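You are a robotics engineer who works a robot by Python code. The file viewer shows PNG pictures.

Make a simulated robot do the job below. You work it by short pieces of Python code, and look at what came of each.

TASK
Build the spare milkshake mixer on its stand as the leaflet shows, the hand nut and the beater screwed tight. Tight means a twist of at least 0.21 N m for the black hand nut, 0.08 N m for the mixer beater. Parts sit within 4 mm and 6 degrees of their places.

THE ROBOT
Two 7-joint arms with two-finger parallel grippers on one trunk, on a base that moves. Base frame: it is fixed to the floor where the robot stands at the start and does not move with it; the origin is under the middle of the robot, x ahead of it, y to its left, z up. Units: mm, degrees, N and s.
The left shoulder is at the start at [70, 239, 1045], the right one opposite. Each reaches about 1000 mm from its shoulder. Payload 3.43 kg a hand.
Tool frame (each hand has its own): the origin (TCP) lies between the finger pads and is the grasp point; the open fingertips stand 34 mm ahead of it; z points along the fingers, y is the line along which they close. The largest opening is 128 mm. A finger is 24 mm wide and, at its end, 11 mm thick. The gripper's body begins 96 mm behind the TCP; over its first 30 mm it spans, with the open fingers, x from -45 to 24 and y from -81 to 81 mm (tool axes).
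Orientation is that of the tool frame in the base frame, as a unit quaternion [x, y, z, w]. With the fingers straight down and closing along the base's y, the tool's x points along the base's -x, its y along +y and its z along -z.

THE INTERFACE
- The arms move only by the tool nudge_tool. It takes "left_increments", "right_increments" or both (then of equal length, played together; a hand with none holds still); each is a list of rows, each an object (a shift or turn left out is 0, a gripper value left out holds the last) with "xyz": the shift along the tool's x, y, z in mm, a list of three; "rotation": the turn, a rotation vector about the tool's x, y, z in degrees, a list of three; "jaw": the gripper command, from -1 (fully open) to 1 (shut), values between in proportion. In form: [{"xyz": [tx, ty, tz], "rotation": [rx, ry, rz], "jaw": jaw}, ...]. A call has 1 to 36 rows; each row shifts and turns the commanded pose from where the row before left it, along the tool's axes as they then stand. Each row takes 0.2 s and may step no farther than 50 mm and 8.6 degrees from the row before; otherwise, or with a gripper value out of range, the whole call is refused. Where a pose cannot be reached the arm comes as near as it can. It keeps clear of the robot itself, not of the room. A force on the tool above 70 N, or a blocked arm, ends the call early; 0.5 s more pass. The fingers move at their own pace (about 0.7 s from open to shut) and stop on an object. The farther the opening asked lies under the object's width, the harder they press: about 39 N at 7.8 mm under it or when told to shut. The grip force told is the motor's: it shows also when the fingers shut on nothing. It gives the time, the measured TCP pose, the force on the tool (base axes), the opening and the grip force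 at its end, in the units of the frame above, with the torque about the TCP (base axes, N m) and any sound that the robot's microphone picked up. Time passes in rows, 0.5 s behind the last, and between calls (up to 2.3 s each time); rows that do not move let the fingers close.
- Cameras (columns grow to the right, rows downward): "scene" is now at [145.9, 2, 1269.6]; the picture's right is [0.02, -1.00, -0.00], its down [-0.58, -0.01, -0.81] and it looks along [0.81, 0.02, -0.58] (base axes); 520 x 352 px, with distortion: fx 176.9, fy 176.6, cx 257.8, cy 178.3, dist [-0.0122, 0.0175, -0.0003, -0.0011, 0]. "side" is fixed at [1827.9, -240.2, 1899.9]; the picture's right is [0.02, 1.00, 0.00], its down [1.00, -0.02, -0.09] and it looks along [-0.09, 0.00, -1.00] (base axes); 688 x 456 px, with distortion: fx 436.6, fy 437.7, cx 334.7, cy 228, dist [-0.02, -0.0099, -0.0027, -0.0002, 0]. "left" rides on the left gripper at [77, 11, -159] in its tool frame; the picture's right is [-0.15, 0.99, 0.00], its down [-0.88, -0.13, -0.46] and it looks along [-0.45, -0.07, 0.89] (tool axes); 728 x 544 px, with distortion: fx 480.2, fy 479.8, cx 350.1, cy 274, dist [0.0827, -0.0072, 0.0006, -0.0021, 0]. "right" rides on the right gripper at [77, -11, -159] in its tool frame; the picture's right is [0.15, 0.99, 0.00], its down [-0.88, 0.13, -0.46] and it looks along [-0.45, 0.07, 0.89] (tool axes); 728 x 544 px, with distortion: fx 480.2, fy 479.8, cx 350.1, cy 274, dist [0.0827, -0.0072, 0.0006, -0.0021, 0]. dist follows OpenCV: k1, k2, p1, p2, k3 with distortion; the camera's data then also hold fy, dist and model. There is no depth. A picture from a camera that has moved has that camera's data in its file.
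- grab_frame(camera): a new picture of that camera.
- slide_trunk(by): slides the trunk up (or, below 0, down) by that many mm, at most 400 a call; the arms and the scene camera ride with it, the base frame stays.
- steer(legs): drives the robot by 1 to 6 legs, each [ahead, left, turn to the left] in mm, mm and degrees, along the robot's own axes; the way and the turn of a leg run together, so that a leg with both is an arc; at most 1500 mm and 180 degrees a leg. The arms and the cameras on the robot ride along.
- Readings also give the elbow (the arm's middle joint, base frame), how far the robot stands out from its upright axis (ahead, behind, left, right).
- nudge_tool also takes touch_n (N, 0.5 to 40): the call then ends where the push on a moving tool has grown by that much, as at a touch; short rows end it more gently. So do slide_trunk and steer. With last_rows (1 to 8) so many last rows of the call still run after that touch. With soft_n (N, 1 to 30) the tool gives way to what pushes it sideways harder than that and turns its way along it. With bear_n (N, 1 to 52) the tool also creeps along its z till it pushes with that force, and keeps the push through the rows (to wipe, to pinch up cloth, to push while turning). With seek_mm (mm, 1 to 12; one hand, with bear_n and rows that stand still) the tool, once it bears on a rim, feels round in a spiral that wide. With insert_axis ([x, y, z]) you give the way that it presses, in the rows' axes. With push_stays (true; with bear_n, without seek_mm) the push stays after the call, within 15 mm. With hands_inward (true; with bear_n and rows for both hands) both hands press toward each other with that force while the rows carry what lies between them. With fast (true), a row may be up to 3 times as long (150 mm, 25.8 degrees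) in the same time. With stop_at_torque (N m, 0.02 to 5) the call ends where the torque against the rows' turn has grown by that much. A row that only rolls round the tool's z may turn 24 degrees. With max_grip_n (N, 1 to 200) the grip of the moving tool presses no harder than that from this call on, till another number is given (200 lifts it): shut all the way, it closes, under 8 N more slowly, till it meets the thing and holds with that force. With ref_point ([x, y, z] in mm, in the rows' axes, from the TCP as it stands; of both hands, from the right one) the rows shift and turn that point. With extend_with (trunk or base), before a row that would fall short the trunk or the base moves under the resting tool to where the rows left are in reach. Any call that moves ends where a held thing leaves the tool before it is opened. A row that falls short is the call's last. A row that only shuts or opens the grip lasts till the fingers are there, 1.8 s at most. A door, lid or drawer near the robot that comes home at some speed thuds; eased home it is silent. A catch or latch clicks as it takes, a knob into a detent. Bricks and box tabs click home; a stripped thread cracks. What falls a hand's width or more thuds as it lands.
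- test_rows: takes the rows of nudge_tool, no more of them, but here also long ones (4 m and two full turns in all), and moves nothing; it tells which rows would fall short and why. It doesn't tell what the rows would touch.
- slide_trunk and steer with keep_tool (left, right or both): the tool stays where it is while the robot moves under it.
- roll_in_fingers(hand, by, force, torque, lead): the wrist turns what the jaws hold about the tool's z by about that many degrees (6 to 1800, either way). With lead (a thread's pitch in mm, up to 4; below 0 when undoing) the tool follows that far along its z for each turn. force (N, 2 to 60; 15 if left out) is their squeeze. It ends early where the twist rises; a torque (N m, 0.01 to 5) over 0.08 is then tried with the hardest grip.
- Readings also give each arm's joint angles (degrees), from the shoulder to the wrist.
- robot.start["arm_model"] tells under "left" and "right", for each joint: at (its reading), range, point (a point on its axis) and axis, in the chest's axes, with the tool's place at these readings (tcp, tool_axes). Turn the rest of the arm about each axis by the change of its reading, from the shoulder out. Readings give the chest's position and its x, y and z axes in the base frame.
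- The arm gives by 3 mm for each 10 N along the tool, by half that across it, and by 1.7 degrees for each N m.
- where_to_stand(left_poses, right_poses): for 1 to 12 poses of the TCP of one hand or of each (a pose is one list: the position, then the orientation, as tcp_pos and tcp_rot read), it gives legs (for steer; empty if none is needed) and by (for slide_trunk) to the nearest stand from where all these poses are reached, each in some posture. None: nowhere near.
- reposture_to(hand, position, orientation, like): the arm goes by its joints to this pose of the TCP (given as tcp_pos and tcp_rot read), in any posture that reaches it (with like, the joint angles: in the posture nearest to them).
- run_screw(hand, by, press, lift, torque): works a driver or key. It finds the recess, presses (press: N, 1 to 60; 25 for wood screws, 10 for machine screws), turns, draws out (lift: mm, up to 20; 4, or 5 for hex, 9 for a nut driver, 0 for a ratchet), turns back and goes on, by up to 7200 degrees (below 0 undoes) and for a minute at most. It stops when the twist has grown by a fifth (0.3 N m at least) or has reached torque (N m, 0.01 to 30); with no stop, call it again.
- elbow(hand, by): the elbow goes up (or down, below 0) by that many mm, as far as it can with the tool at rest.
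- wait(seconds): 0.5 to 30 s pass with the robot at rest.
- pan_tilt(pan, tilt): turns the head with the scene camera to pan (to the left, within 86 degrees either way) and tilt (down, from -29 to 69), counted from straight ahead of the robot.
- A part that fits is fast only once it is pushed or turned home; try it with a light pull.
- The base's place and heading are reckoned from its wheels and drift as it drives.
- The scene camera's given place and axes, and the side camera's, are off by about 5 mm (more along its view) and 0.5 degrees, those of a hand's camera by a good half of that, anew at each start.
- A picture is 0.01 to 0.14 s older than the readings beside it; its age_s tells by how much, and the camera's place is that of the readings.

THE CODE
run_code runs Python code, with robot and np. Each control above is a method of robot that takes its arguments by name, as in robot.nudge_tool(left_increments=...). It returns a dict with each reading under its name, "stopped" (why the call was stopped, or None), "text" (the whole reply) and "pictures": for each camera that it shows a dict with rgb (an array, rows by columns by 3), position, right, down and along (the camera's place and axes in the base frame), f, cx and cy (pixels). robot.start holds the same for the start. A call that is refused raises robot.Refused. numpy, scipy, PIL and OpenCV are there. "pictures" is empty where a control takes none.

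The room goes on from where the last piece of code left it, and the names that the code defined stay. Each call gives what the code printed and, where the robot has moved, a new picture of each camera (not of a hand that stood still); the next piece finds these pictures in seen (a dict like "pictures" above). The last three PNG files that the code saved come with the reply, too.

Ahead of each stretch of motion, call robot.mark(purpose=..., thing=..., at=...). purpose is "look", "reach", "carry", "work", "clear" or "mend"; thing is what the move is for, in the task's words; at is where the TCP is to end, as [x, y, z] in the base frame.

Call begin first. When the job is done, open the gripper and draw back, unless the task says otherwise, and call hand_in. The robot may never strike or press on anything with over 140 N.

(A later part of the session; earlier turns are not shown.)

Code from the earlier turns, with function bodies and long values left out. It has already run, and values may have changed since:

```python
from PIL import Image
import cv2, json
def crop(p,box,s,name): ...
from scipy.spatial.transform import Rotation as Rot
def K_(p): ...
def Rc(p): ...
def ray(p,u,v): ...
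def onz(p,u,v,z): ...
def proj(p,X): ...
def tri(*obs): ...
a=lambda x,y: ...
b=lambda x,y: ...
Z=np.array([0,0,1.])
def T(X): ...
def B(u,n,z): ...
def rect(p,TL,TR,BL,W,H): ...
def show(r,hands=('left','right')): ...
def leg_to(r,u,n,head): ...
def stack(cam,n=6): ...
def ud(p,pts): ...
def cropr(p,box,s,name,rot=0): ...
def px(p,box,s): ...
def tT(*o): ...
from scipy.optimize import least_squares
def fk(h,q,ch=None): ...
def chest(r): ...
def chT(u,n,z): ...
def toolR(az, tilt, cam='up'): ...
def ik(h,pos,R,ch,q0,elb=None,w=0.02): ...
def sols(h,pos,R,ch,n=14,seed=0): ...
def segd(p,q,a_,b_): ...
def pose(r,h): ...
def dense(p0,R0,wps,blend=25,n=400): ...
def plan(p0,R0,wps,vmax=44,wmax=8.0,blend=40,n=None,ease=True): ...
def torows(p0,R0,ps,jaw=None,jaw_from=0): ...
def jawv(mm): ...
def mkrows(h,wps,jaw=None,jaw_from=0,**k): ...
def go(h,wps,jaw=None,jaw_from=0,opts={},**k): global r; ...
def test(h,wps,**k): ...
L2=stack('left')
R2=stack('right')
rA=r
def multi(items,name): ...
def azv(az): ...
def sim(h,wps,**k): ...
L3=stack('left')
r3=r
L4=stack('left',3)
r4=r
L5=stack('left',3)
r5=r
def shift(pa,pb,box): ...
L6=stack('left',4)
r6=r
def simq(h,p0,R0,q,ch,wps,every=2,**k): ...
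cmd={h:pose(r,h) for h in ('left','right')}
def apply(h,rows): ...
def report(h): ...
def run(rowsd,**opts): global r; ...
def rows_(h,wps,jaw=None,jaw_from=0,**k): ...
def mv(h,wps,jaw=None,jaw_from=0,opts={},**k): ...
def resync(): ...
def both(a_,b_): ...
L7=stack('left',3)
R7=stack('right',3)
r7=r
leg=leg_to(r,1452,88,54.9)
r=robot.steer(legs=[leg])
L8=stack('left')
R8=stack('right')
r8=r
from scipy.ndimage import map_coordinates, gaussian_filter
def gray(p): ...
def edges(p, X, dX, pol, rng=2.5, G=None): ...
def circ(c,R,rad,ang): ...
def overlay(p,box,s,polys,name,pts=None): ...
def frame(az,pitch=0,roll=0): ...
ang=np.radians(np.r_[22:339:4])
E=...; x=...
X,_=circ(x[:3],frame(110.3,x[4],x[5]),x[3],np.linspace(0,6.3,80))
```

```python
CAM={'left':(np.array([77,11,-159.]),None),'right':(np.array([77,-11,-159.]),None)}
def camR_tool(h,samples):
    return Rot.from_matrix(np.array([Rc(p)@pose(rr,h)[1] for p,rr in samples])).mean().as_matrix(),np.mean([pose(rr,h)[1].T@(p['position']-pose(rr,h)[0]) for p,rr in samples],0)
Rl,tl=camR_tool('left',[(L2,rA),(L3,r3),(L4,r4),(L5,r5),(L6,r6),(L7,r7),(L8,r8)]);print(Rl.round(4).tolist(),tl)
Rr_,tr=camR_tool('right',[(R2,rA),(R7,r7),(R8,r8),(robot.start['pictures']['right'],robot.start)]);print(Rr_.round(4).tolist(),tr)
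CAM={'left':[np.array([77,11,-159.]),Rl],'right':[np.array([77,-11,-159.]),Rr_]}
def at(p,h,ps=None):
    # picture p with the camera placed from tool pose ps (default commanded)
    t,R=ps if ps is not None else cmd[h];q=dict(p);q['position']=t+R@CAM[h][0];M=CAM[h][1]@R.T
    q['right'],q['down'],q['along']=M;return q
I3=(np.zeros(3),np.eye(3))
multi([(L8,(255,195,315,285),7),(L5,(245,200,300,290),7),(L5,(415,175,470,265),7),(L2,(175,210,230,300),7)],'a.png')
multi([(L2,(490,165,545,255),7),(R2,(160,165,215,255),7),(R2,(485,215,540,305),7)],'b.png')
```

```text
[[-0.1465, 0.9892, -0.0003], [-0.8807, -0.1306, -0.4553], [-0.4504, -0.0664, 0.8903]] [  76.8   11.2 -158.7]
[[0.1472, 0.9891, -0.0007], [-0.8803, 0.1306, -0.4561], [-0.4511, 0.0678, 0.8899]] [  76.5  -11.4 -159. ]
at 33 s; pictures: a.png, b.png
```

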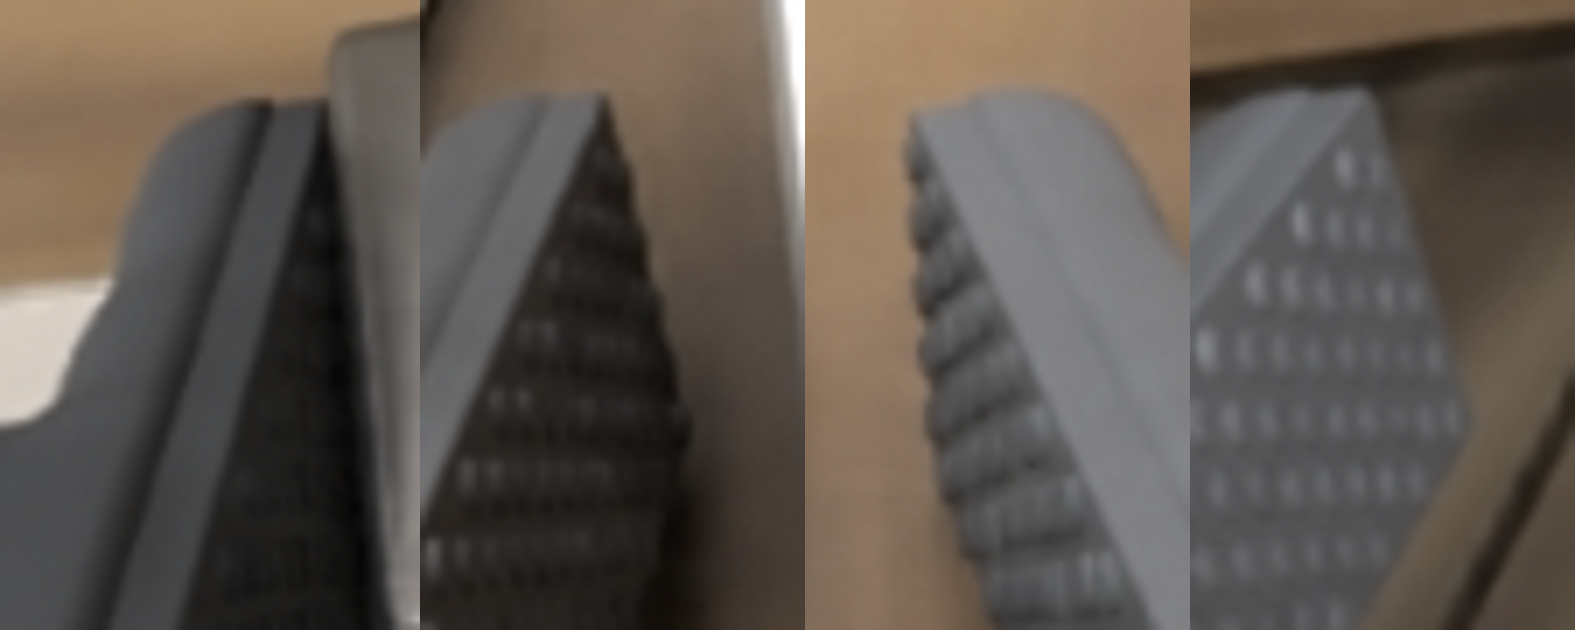

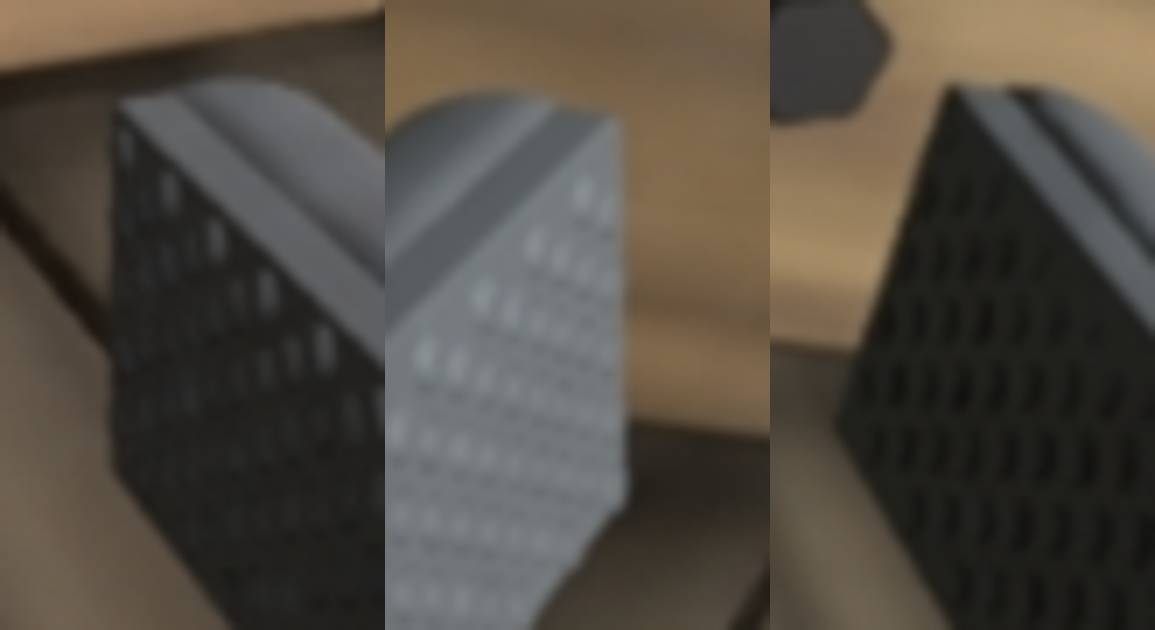

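```python
def pxx(box,s,x,y): return np.array([box[0]+(x+.5)/s-.5,box[1]+(y+.5)/s-.5])
fo=[('left',39.1,1,-1,pxx((255,195),7,326,100)),('left',65.7,1,-1,pxx((245,200),7,183,94)),('left',65.7,-1,-1,pxx((245,200),7,268,432)),('left',65.7,1,1,pxx((415,175),7,110,108)),
('left',128.1,1,-1,pxx((175,210),7,180,88)),('left',128.1,-1,-1,pxx((175,210),7,283,420)),('left',128.1,1,1,pxx((490,165),7,117,100)),('left',128.1,-1,1,pxx((490,165),7,112,465)),
('right',127.8,1,-1,pxx((160,165),7,235,118)),('right',127.8,-1,-1,pxx((160,165),7,243,500)),('right',127.8,1,1,pxx((485,215),7,180,86)),('right',127.8,-1,1,pxx((485,215),7,66,427))]
CAM0={h:[v[0].copy(),v[1].copy()] for h,v in CAM.items()}
def setcam(x):
    for i,h in enumerate(('left','right')):
        CAM[h]=[CAM0[h][0]+x[6*i:6*i+3],CAM0[h][1]@Rot.from_rotvec(np.radians(x[6*i+3:6*i+6])).as_matrix().T]
def fres(x):
    e=[]
    for h,g,sx,sy,uv in fo:
        e+=list((proj(at(L8,h,I3),[sx*(12+x[12]),sy*(g/2+x[13]),34+x[14]])-uv)/0.5)
    return e+list(x[:12]/np.array([2,2,2,.25,.25,.25]*2))+list(x[12:15]/[1,.7,.7])
def f(x): setcam(x);return np.array(fres(x))
s=least_squares(f,np.zeros(15));xc=s.x;setcam(xc);print(xc.round(2).tolist());print(s.fun[:24])
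```

```text
[0.3, -0.72, -3.68, 0.15, -0.11, 0.03, -1.16, -0.81, 3.79, 0.04, -0.01, 0.07, -0.3, 1.42, -0.01]
[ 0.5 -0.8  0.6 -0.7 -0.6 -0.3 -0.1  0.3 -0.7  0.4  0.1  1.  -0.4  0.2  0.5  0.   0.9  0.7 -0.7 -0.8 -0.4 -0.4  0.2  0.4]
at 33 s; pictures: none, as the robot has not moved
```

```python
Lt=at(L8,'left',I3)
Rs0=pose(r6,'left')[1].T@frame(110.7)     # sleeve axes in tool frame (x far, y left, z up)
print(Rs0.round(3).tolist())
sp=lambda x,y:pxx((290,175),9,x,y)
def line_res(p,A,B_,uv):
    a_,b_=proj(p,[A,B_]);t=(b_-a_)/np.linalg.norm(b_-a_);return (uv-a_)@np.array([t[1],-t[0]])
Rs0=toolR(0,45).T@frame(0)
def sl(x): return x[:3],Rs0@Rot.from_euler('yz',x[5:7],degrees=True).as_matrix()
def f(x):
    c,R=sl(x);w=x[3]/2;h=x[4];o=x[7]/2;P_=lambda a_,b_,c_:c+R@np.array([a_,b_,c_])
    e=[]
    for X,uv in [(P_(w,w,-.4),sp(268,328)),(P_(w,-w,-.4),sp(815,247)),(P_(-w,w,0),sp(305,853)),(P_(-w,-w,0),sp(878,758)),(P_(w,w,-h),sp(347,535))]:e+=list((proj(Lt,X)-uv)/.3)
    e+=[line_res(Lt,P_(w,w,-h),P_(w,-w,-h),sp(838,462))/.3,line_res(Lt,P_(w,w,-h),P_(-w,w,-h),sp(378,828))/.3]
    e+=[line_res(Lt,P_(-o,o,-h+1),P_(-o,-o,-h+1),sp(*q))/.4 for q in [(330,1138),(980,1060)]]
    e+=[line_res(Lt,P_(o,o,-1),P_(o,-o,-1),sp(*q))/.4 for q in [(180,205),(870,102)]]
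    e+=[line_res(Lt,P_(o,o,-1),P_(-o,o,-1),sp(*q))/.6 for q in [(112,290)]]+[line_res(Lt,P_(o,-o,-1),P_(-o,-o,-1),sp(*q))/.6 for q in [(962,190)]]
    return np.array(e+[(x[7]-39.4)/.3,x[5]/1.,x[6]/.3])
s=least_squares(f,np.array([10,0,15,25.6,30,0,0,39.]));xs=s.x;print(xs.round(2).tolist(),s.fun)
c,R=sl(xs);print('sleeve top in world',T(cmd['left'][0]+cmd['left'][1]@c))
L8c=at(L8,'left');R8c=at(R8,'right')
lp=px(L8c,(470,235),12);rp=px(R8c,(405,30),5)
def fp(x):
    c=B(x[0],x[1],0);R=frame(x[2]);P_=lambda a_,b_,z:c+R@np.array([a_,b_,z]);w=x[3]/2;t=x[5]/2
    e=[]
    for X,o,sg in [(P_(t,t,x[6]),lp(248,212),.3),(P_(-t,t,x[6]),lp(322,578),.3),(P_(-t,-t,x[6]),lp(725,530),.3),(P_(-w,-w,x[4]),lp(566,858),.3),(P_(0,0,x[7]),lp(565,238),.3),
                   (P_(-w,-w,x[8]),rp(310,705),1.5),(P_(-w,w,x[8]),rp(395,718),1.5),(P_(-w,w,x[4]),rp(660,1012),1.5)]:
        e+=list((proj(o[0],X)-o[1:])/sg)
    e+=[line_res(R8c,P_(-w,-w,780),P_(-w,-w,960),np.array(rp(527,985)[1:]))/1.5,line_res(R8c,P_(w,-w,780),P_(w,-w,960),np.array(rp(490,1090)[1:]))/1.5]
    e+=[line_res(L8c,P_(-w,-w,x[4]),P_(-w,w,x[4]),np.array(lp(335,885)[1:]))/.3,line_res(L8c,P_(-t,-t,x[6]),P_(-t,-t,x[4]),np.array(lp(520,790)[1:]))/.3,line_res(L8c,P_(-w,-w,x[4]),P_(-w,-w,800),np.array(lp(430,1020)[1:]))/.3]
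    return np.array(e+[(x[8]-768)/4,(x[3]-25)/1])
s=least_squares(fp,np.array([1600,650,0,25,990,19,1040,1055,768.]));xp=s.x;print(xp.round(2).tolist(),s.fun)
# stand yaw from the base outline
o1=[T(onz(*rp(*q),762)) for q in [(165,300),(105,720)]];o2=[T(onz(*rp(*q),762)) for q in [(722,340),(525,830)]]
for o in (o1,o2): d=o[1]-o[0];print(o,np.degrees(np.arctan2(-d[0],d[1])))
```

```text
[[0.705, -0.002, 0.709], [0.001, -1.0, -0.004], [0.709, 0.004, -0.705]]
[3.63, -0.1, 16.87, 25.33, 25.76, -0.25, 0.11, 39.4] [-1.6 -0.7 -1.3  0.3  2.5 -3.7  1.7  3.1 -0.4 -0.8  0.9  1.   1.1 -0.6 -0.2  0.7  0.3  0.4 -0.  -0.3  0.4]
sleeve top in world [1517.6  641.8 1113.5]
[1596.99, 644.83, -0.78, 24.45, 982.29, 17.95, 1032.59, 1049.92, 774.48] [-0.1 -0.3 -0.7  0.1  1.   0.6  1.1  0.6  1.   0.6 -0.7 -1.3 -0.1 -1.1 -0.2 -1.6 -1.   0.3 -0.1  2.2  1.6  1.6 -0.5]
[array([1666.7,  543.9,  762. ]), array([1657.5,  649.8,  762. ])] 4.97723065379316
[array([1526.9,  533.9,  762. ]), array([1535.8,  663.1,  762. ])] -3.916045822989927
at 33 s; pictures: none, as the robot has not moved
```

```python
csl=xs[:3].copy()
Rp=toolR(0,45)
def tcp_for(top,R,c): return top-R@c
PX=B(1597,645,0)
robot.mark(purpose='carry',thing='cup rest',at=list(tcp_for(PX+Z*800,Rp,csl)))
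mv('left',[(tcp_for(PX+Z*1100,Rp,csl),Rp),(tcp_for(PX+Z*1067,Rp,csl),Rp)],vmax=24,blend=15)
L9=at(stack('left',4),'left');r9=r
cropr(L9,(290,175,420,310),9,'a.png')
```

```text
stopped: None t 35.1 rows [6]
  > left joints allow a turn about the tool's z of: [100.0, -250.0]
left cmdT [1597.1  630.5 1076.4] read-cmd [ 0.1 -1.6  0. ] [0.38, 0.09, -0.12] F_T [-0.8  0.1 -1.5] M_T [0.05, -0.0, 0.01] gap 39.1 grip 19.1
   q [108.4, -10.3, -113.1, 111.4, 58.7, -84.7, -51.3] elbowT [1316.7  551.2 1410. ]
at 35 s; pictures: scene, left, side, a.png
```

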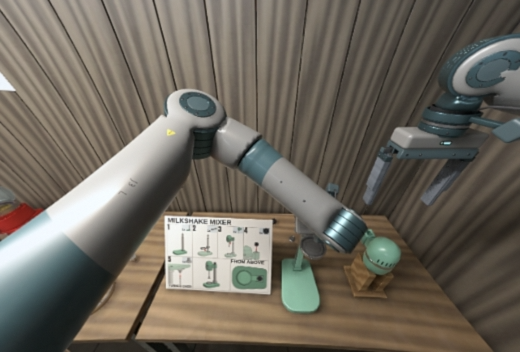

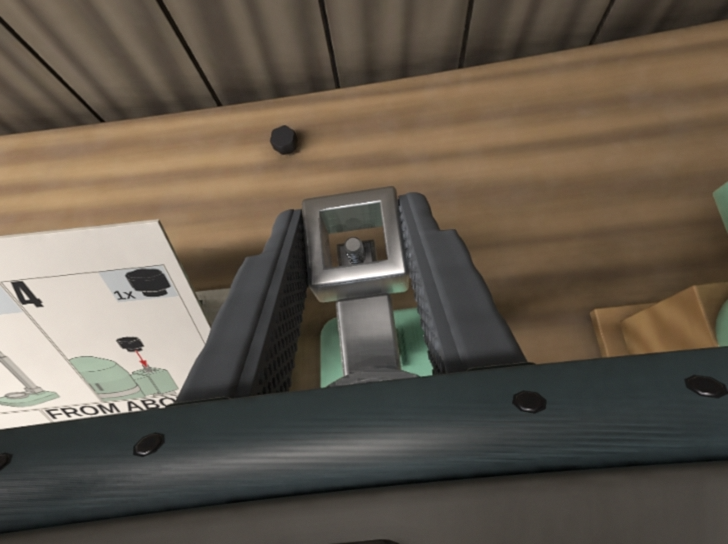

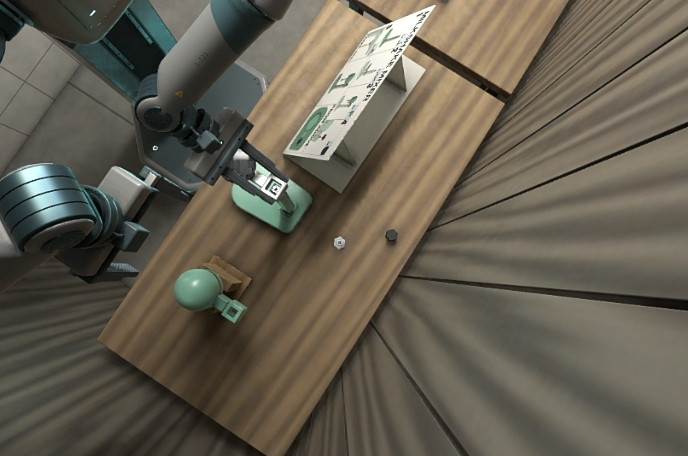

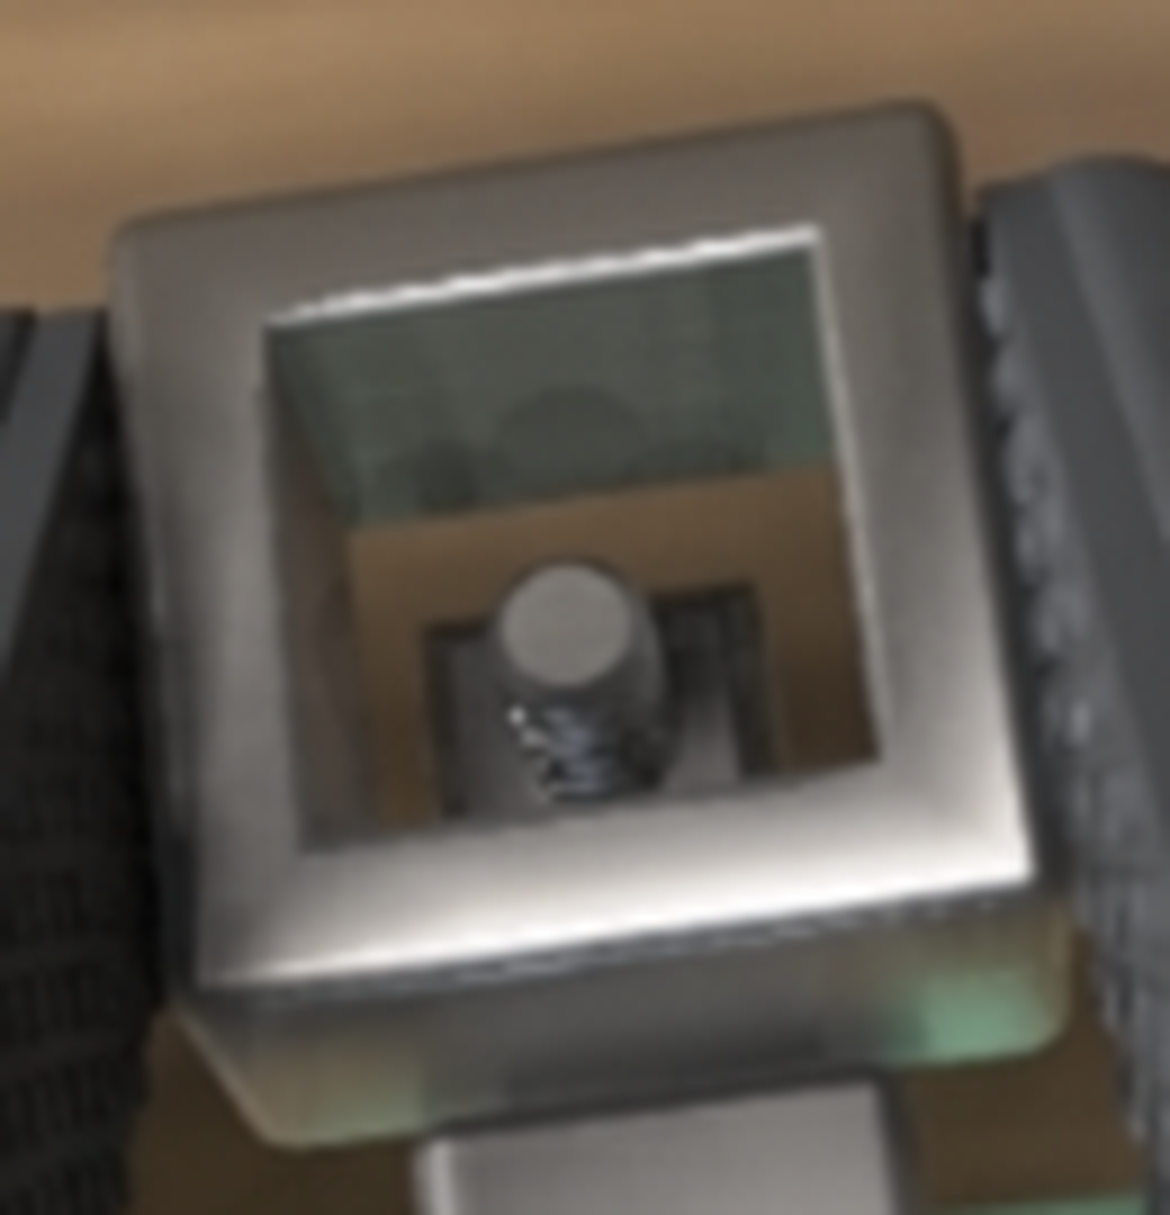

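```python
l9=px(L9,(290,175),9)
print('stud',tT(l9(566,624),lp(565,238)),'tenon FL',tT(l9(421,628),lp(248,212)))
for z in (1032.6,):
    a1,a2=T(onz(*l9(421,628),z)),T(onz(*l9(757,580),z));print(a1,a2,(a1+a2)/2,np.degrees(np.arctan2(*(a2-a1)[1::-1])))
print(T(onz(*l9(566,624),1050)))
```

```text
stud (array([1595.7,  644.4, 1055.2]), array([1.1, 1.1])) tenon FL (array([1587.2,  652.9, 1037.3]), array([0.6, 0.6]))
[1586.8  655.5 1032.6] [1604.9  655.6 1032.6] [1595.9  655.5 1032.6] 0.43391253254613665
[1595.6  647.7 1050. ]
at 35 s; pictures: none, as the robot has not moved
```

```python
PX=B(1596,645.3,0)
mv('left',[(tcp_for(PX+Z*1028,Rp,csl),Rp)],vmax=10,opts=dict(touch_n=3))
L10=at(stack('left',4),'left');r10=r
cropr(L10,(290,175,420,310),9,'a.png')
```

```text
stopped: None t 37.2 rows [5]
  > left joints allow a turn about the tool's z of: [90.0, -260.0]
left cmdT [1596.1  630.8 1037.4] read-cmd [ 0.1 -0.9  0.2] [0.22, 0.12, -0.06] F_T [-0.3 -0.5 -2.2] M_T [0.07, 0.01, -0.04] gap 39.1 grip 18.9
   q [104.7, -11.4, -116.5, 110.2, 54.9, -84.2, -49.3] elbowT [1323.6  559.1 1381.2]
at 37 s; pictures: scene, left, side, a.png
```

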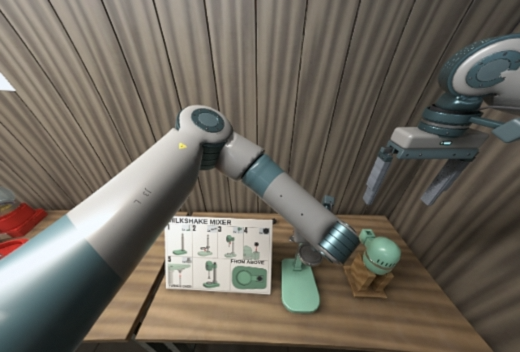

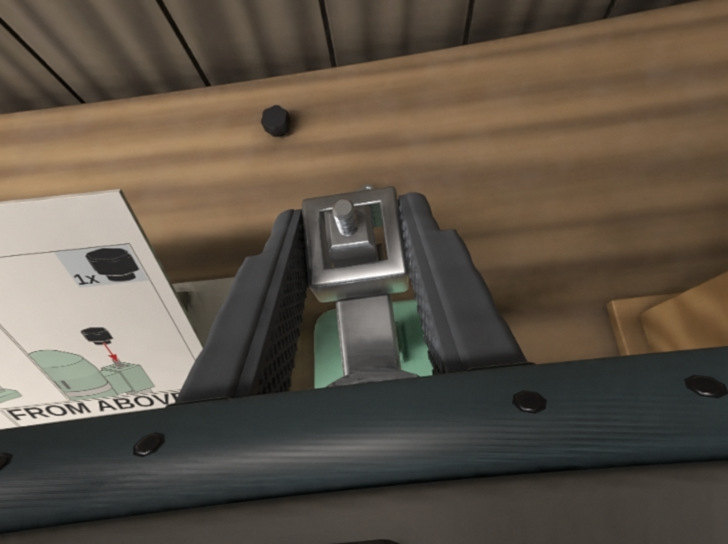

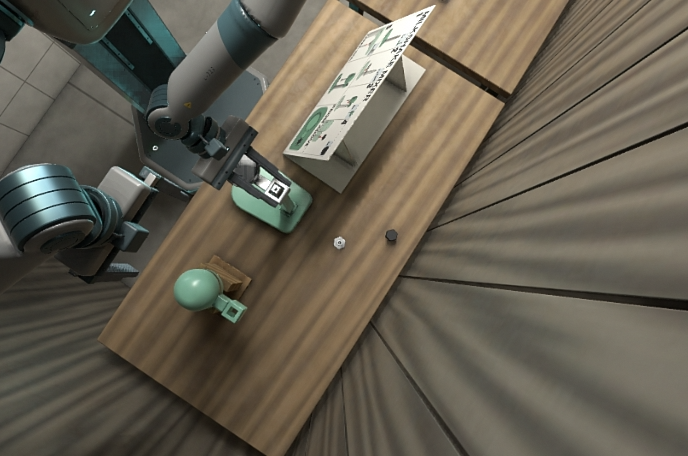

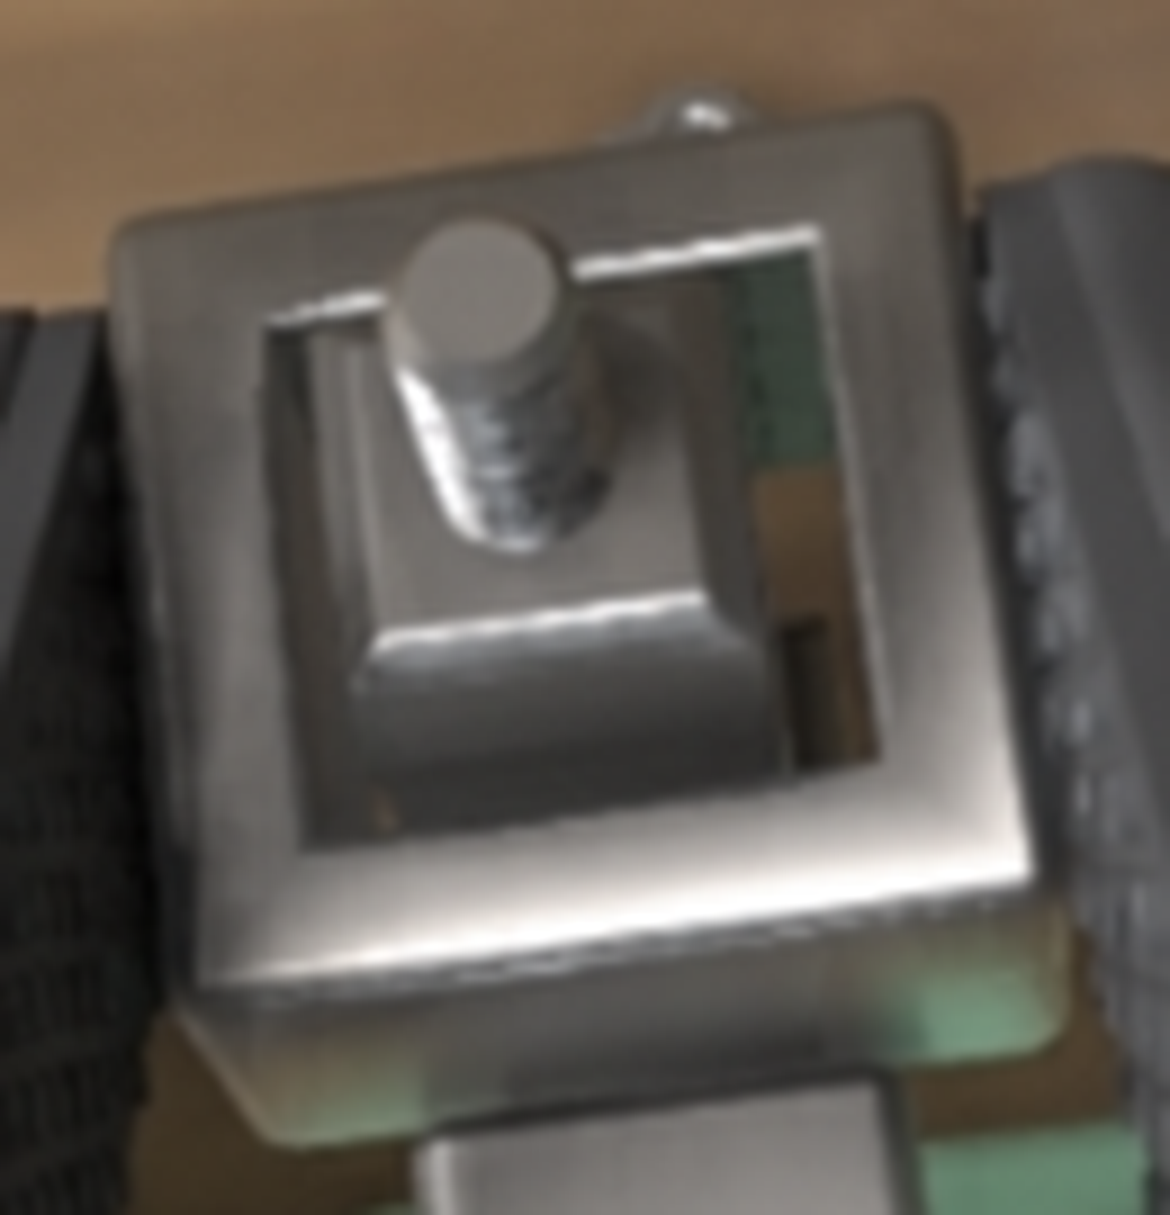

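```python
l10=px(L10,(290,175),9)
print('stud',tT(l10(479,291),l9(566,624)),tT(l10(479,291),lp(565,238)))
print('tenon top NL',tT(l10(380,640),lp(370,520)),'NR',tT(l10(703,597),lp(685,485)))
print('tenon FL',tT(l10(308,335),l9(421,628)),'FR',tT(l10(726,275),l9(757,580)))
print('shoulder FR',[T(onz(*l10(825,620),z)) for z in (980,984,988)])
# scale cue: stud top and tenon widths
for z in (1032,1035,1038):
    a1,a2=T(onz(*l10(308,335),z)),T(onz(*l10(726,275),z));b1,b2=T(onz(*l9(421,628),z)),T(onz(*l9(757,580),z));print(z,a1,a2,b1,b2)
```

```text
stud (array([1595. ,  649.1, 1046.3]), array([0.3, 0.3])) (array([1595.2,  643.3, 1056.8]), array([0.6, 0.6]))
tenon top NL (array([1588.6,  636.2, 1041.2]), array([0.2, 0.2])) NR (array([1602.1,  636.1, 1041.3]), array([0.3, 0.3]))
tenon FL (array([1585.9,  657.2, 1027.9]), array([0.5, 0.5])) FR (array([1604.7,  659.1, 1023.8]), array([0.1, 0.1]))
shoulder FR [array([1607.2,  658.4,  980. ]), array([1607.2,  656.8,  984. ]), array([1607.2,  655.3,  988. ])]
1032 [1585.8  655.1 1032. ] [1604.7  655.1 1032. ] [1586.8  655.7 1032. ] [1604.9  655.8 1032. ]
1035 [1586.2  653.6 1035. ] [1604.7  653.7 1035. ] [1587.1  654.5 1035. ] [1604.9  654.6 1035. ]
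1038 [1586.5  652.2 1038. ] [1604.7  652.2 1038. ] [1587.4  653.3 1038. ] [1604.9  653.4 1038. ]
at 37 s; pictures: none, as the robot has not moved
```

```python
PX=B(1595.5,644.4,0)
mv('left',[(tcp_for(PX+Z*1018,Rp,csl),Rp),(tcp_for(PX+Z*975,Rp,csl),Rp)],vmax=5,blend=5,opts=dict(touch_n=4))
L11=at(stack('left',4),'left');r11=r
cropr(L11,(270,120,440,320),6,'a.png')
```

```text
stopped: None t 40.2 rows [13]
  > left joints allow a turn about the tool's z of: [130.0, -260.0]
left cmdT [1595.6  629.9  984.4] read-cmd [-0.4  0.2  1.4] [0.38, 0.09, -0.12] F_T [ 0.6  0.5 -2. ] M_T [0.04, 0.01, -0.01] gap 39.1 grip 18.9
   q [97.8, -11.8, -119.0, 108.3, 49.0, -85.8, -48.5] elbowT [1327.1  568.4 1330.5]
at 40 s; pictures: scene, left, side, a.png
```

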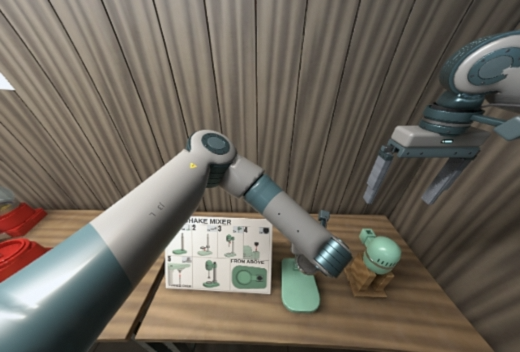

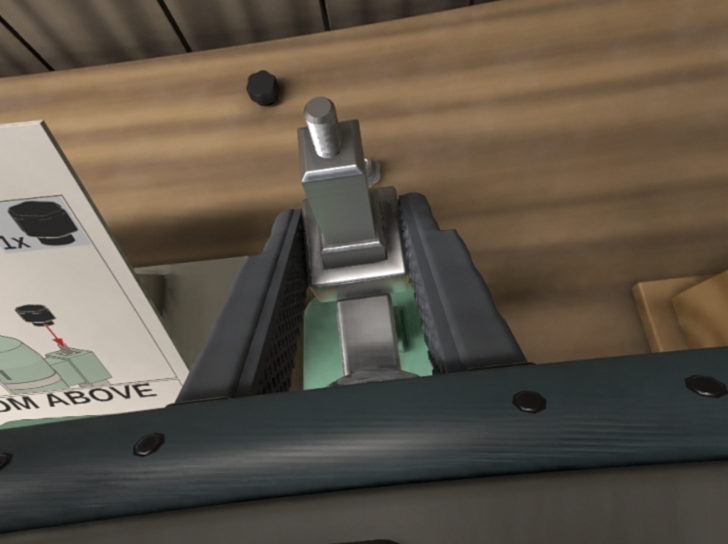

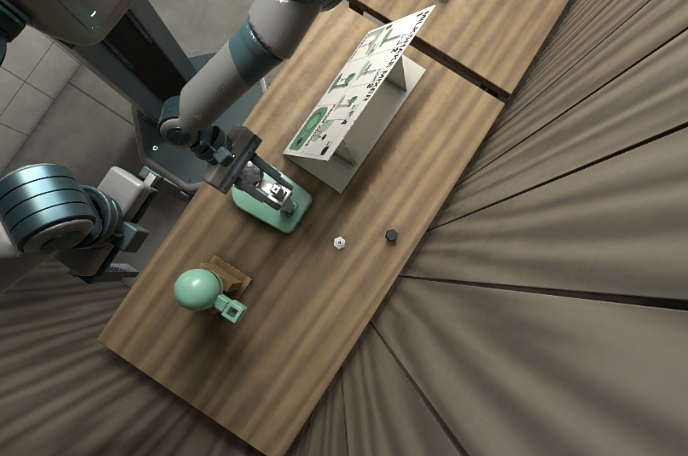

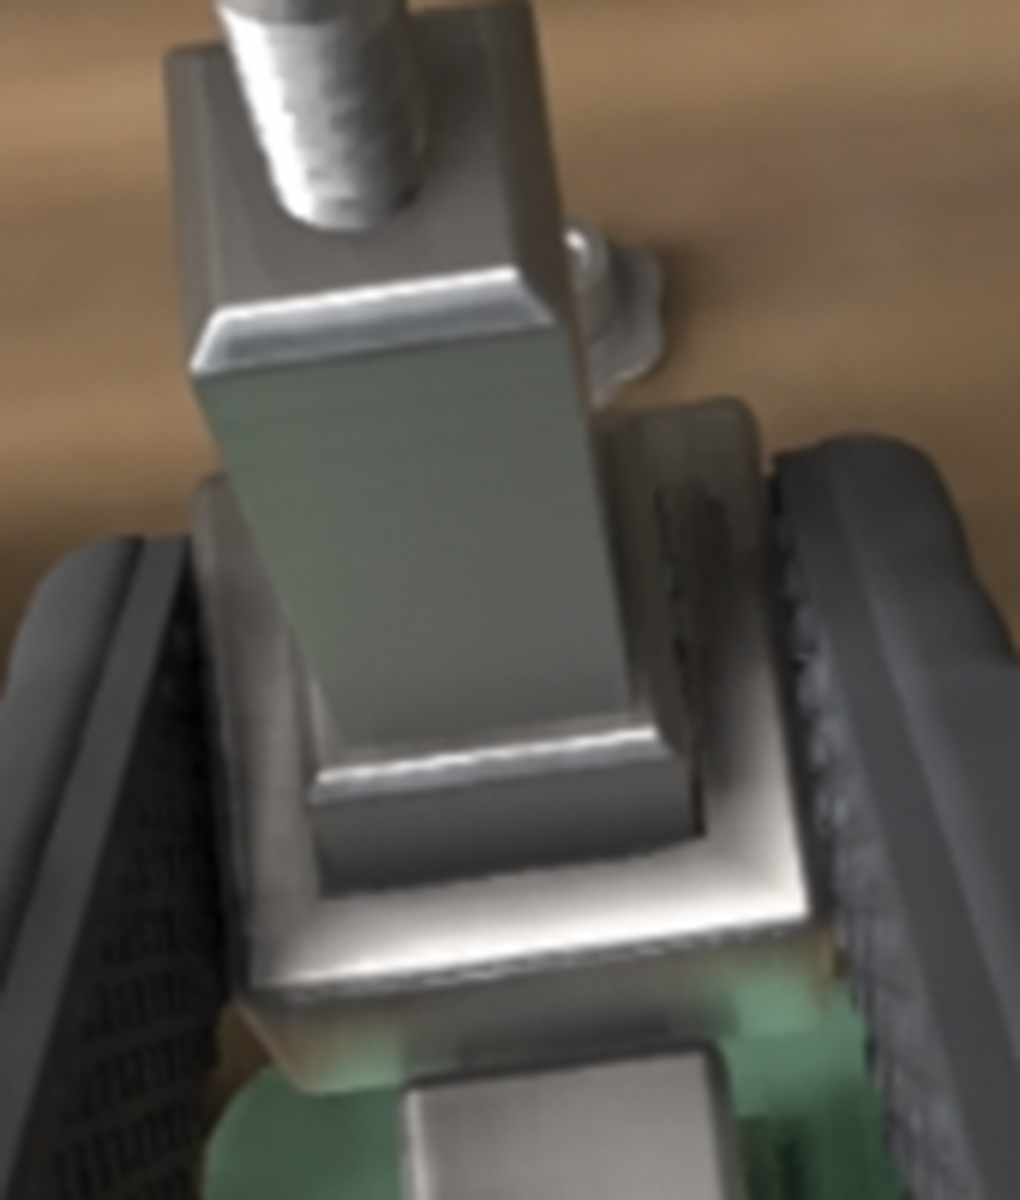

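```python
PX=B(1595.2,644.4,0)
mv('left',[(tcp_for(PX+Z*785,Rp,csl),Rp)],vmax=10,opts=dict(touch_n=6))
L12=at(stack('left',4),'left');r12=r
```

```text
stopped: stopped in row 19 (left hand): the force on the tool changed by as much as was asked; the commanded pose now lies on the row's line, as far along as the tool got t 48.1 rows [21]
  > left joints allow a turn about the tool's z of: [130.0, -200.0]
  > stopped in row 19 (left hand): the force on the tool changed by as much as was asked; the commanded pose now lies on the row's line, as far along as the tool got
left cmdT [1596.   628.2  816.1] read-cmd [0. 0. 0.] [0.0, 0.0, 0.0] F_T [-0.2 -0.1  0.6] M_T [0.01, 0.02, 0.01] gap 39.1 grip 19.3
   q [71.5, -9.6, -121.8, 93.0, 27.0, -86.7, -56.0] elbowT [1310.1  550.  1143.6]
at 48 s; pictures: scene, left, side
```

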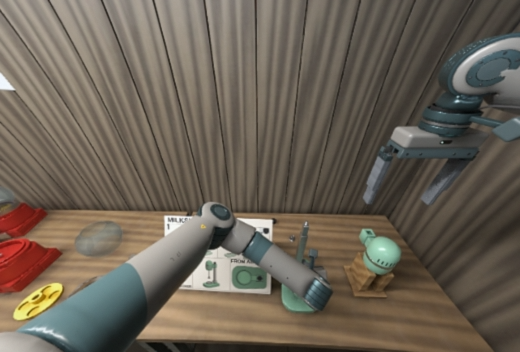

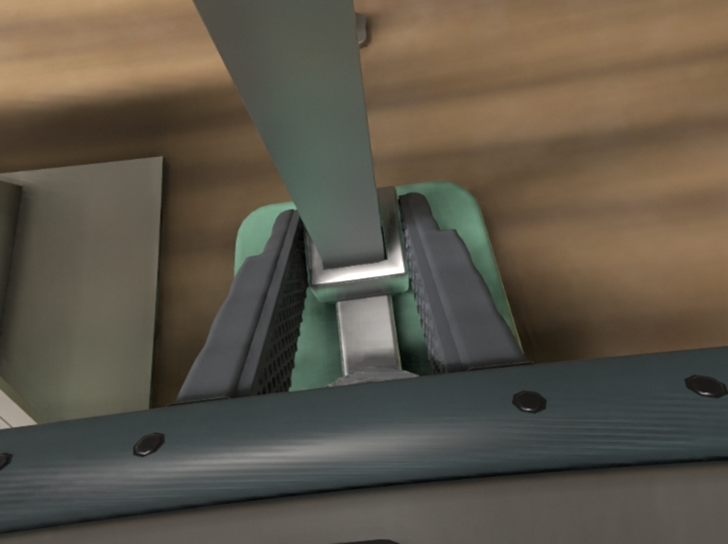

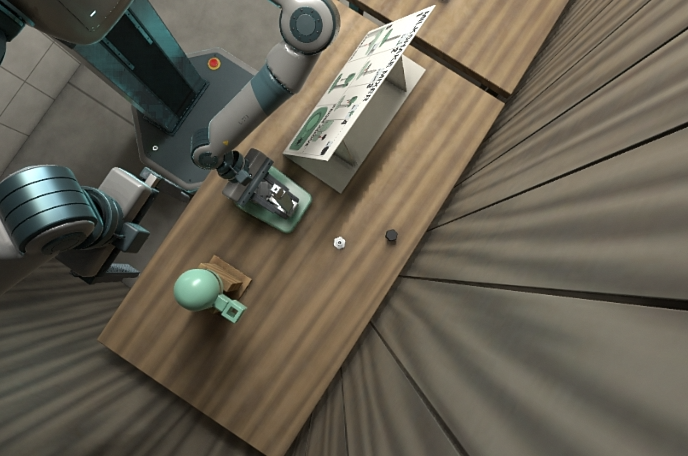

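```python
for z in (755,762,770,777):
    a1,a2=T(onz(L12,235,272,z)),T(onz(L12,492,256,z))
    o1=[T(onz(*rp(*q),z)) for q in [(165,300),(105,720)]];o2=[T(onz(*rp(*q),z)) for q in [(722,340),(525,830)]]
    n_=(a1[1]+a2[1])/2
    print(z,a1,a2,round(a2[0]-a1[0],1),'R8 width',round(np.interp(n_,[o1[0][1],o1[1][1]],[o1[0][0],o1[1][0]])-np.interp(n_,[o2[0][1],o2[1][1]],[o2[0][0],o2[1][0]]),1))
R12=stack('right',4)
cropr(R12,(405,30,565,290),5,'a.png')
cropr(L12,(220,160,540,400),4,'b.png')
```

```text
755 [1530.2  652.8  755. ] [1660.3  642.7  755. ] 130.1 R8 width 124.5
762 [1532.5  650.2  762. ] [1658.7  640.4  762. ] 126.2 R8 width 123.3
770 [1535.1  647.2  770. ] [1656.8  637.8  770. ] 121.7 R8 width 121.9
777 [1537.5  644.6  777. ] [1655.2  635.5  777. ] 117.7 R8 width 120.7
at 48 s; pictures: a.png, b.png
```

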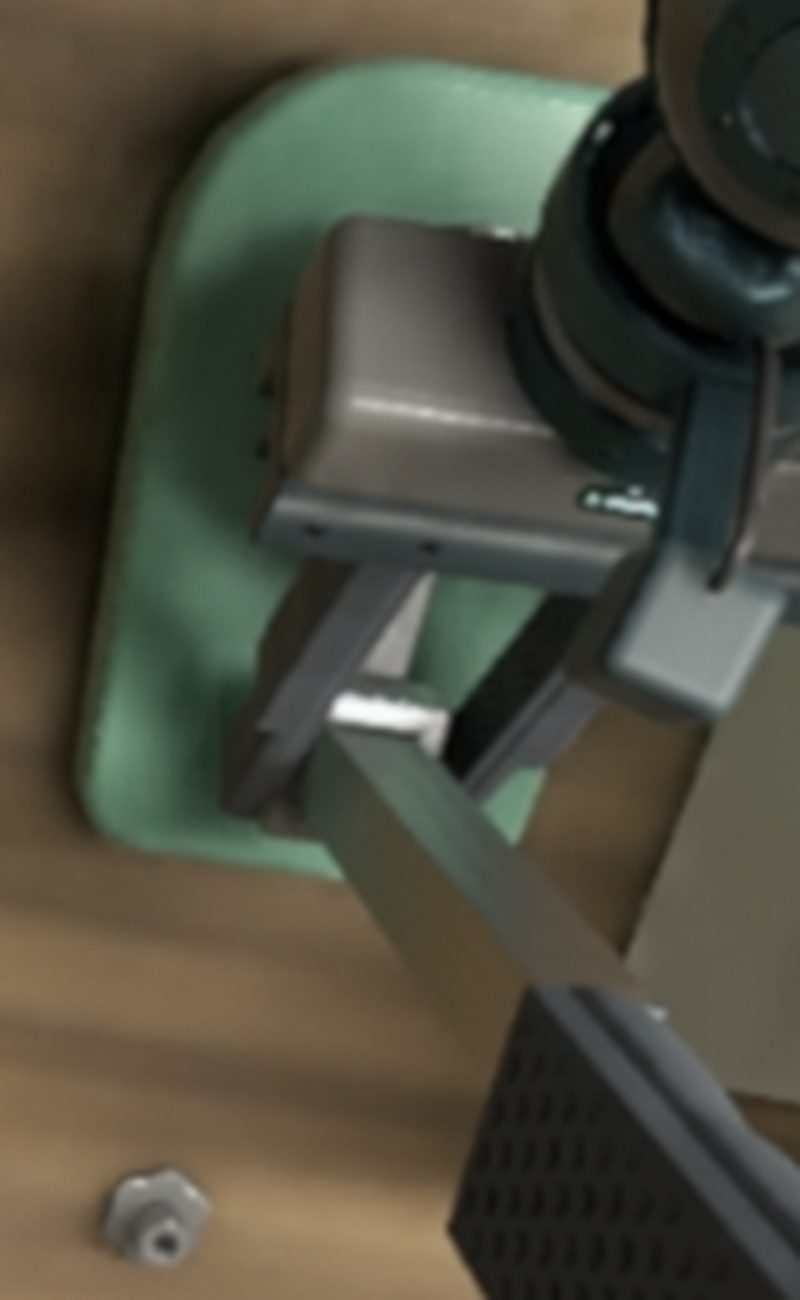

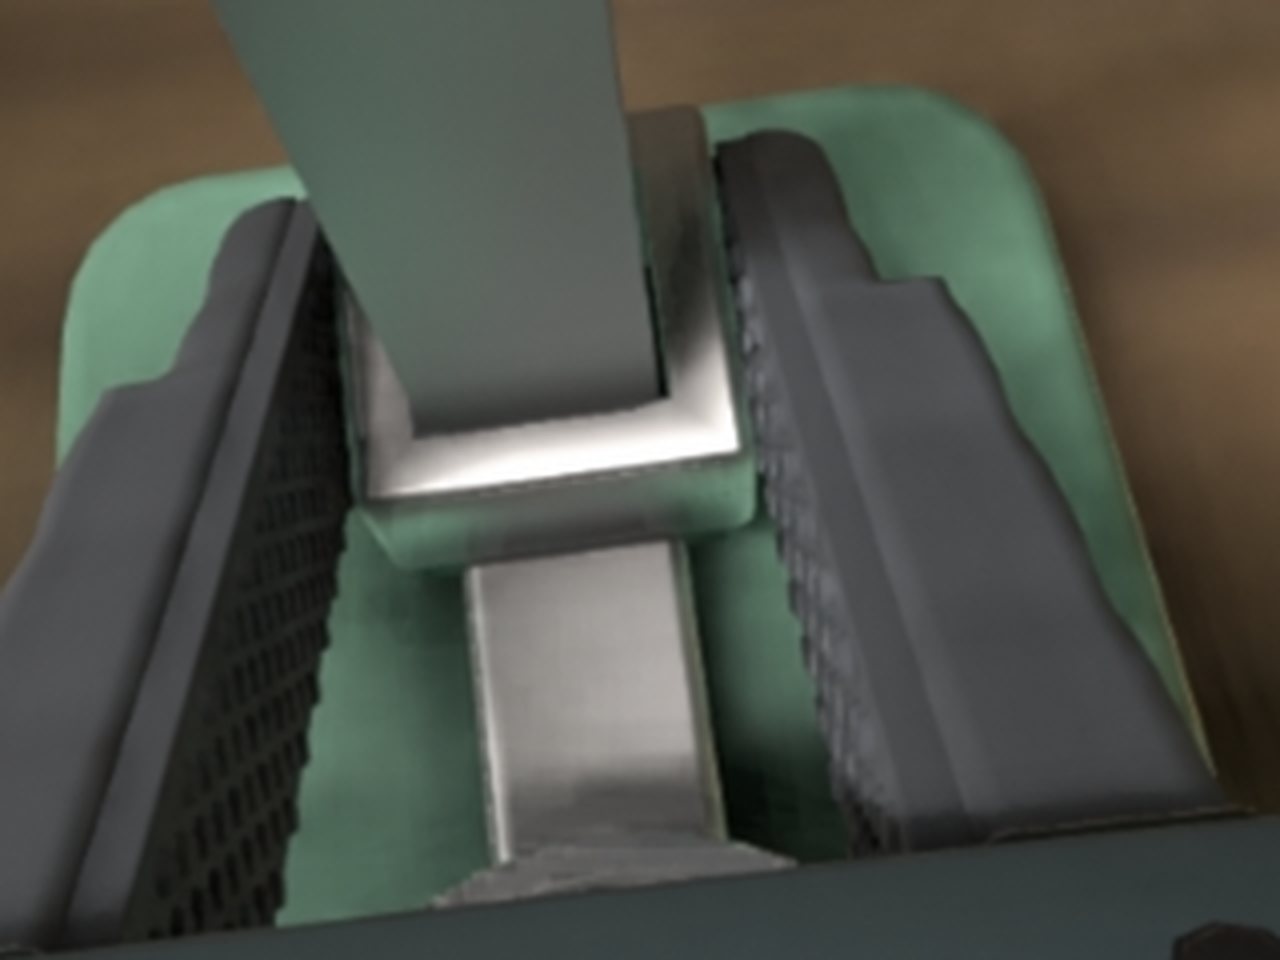

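```python
cropr(R12,(180,40,340,260),6,'a.png')
C12=stack('scene');cropr(C12,(335,215,415,310),11,'b.png')
```

```text
at 48 s; pictures: a.png, b.png
```

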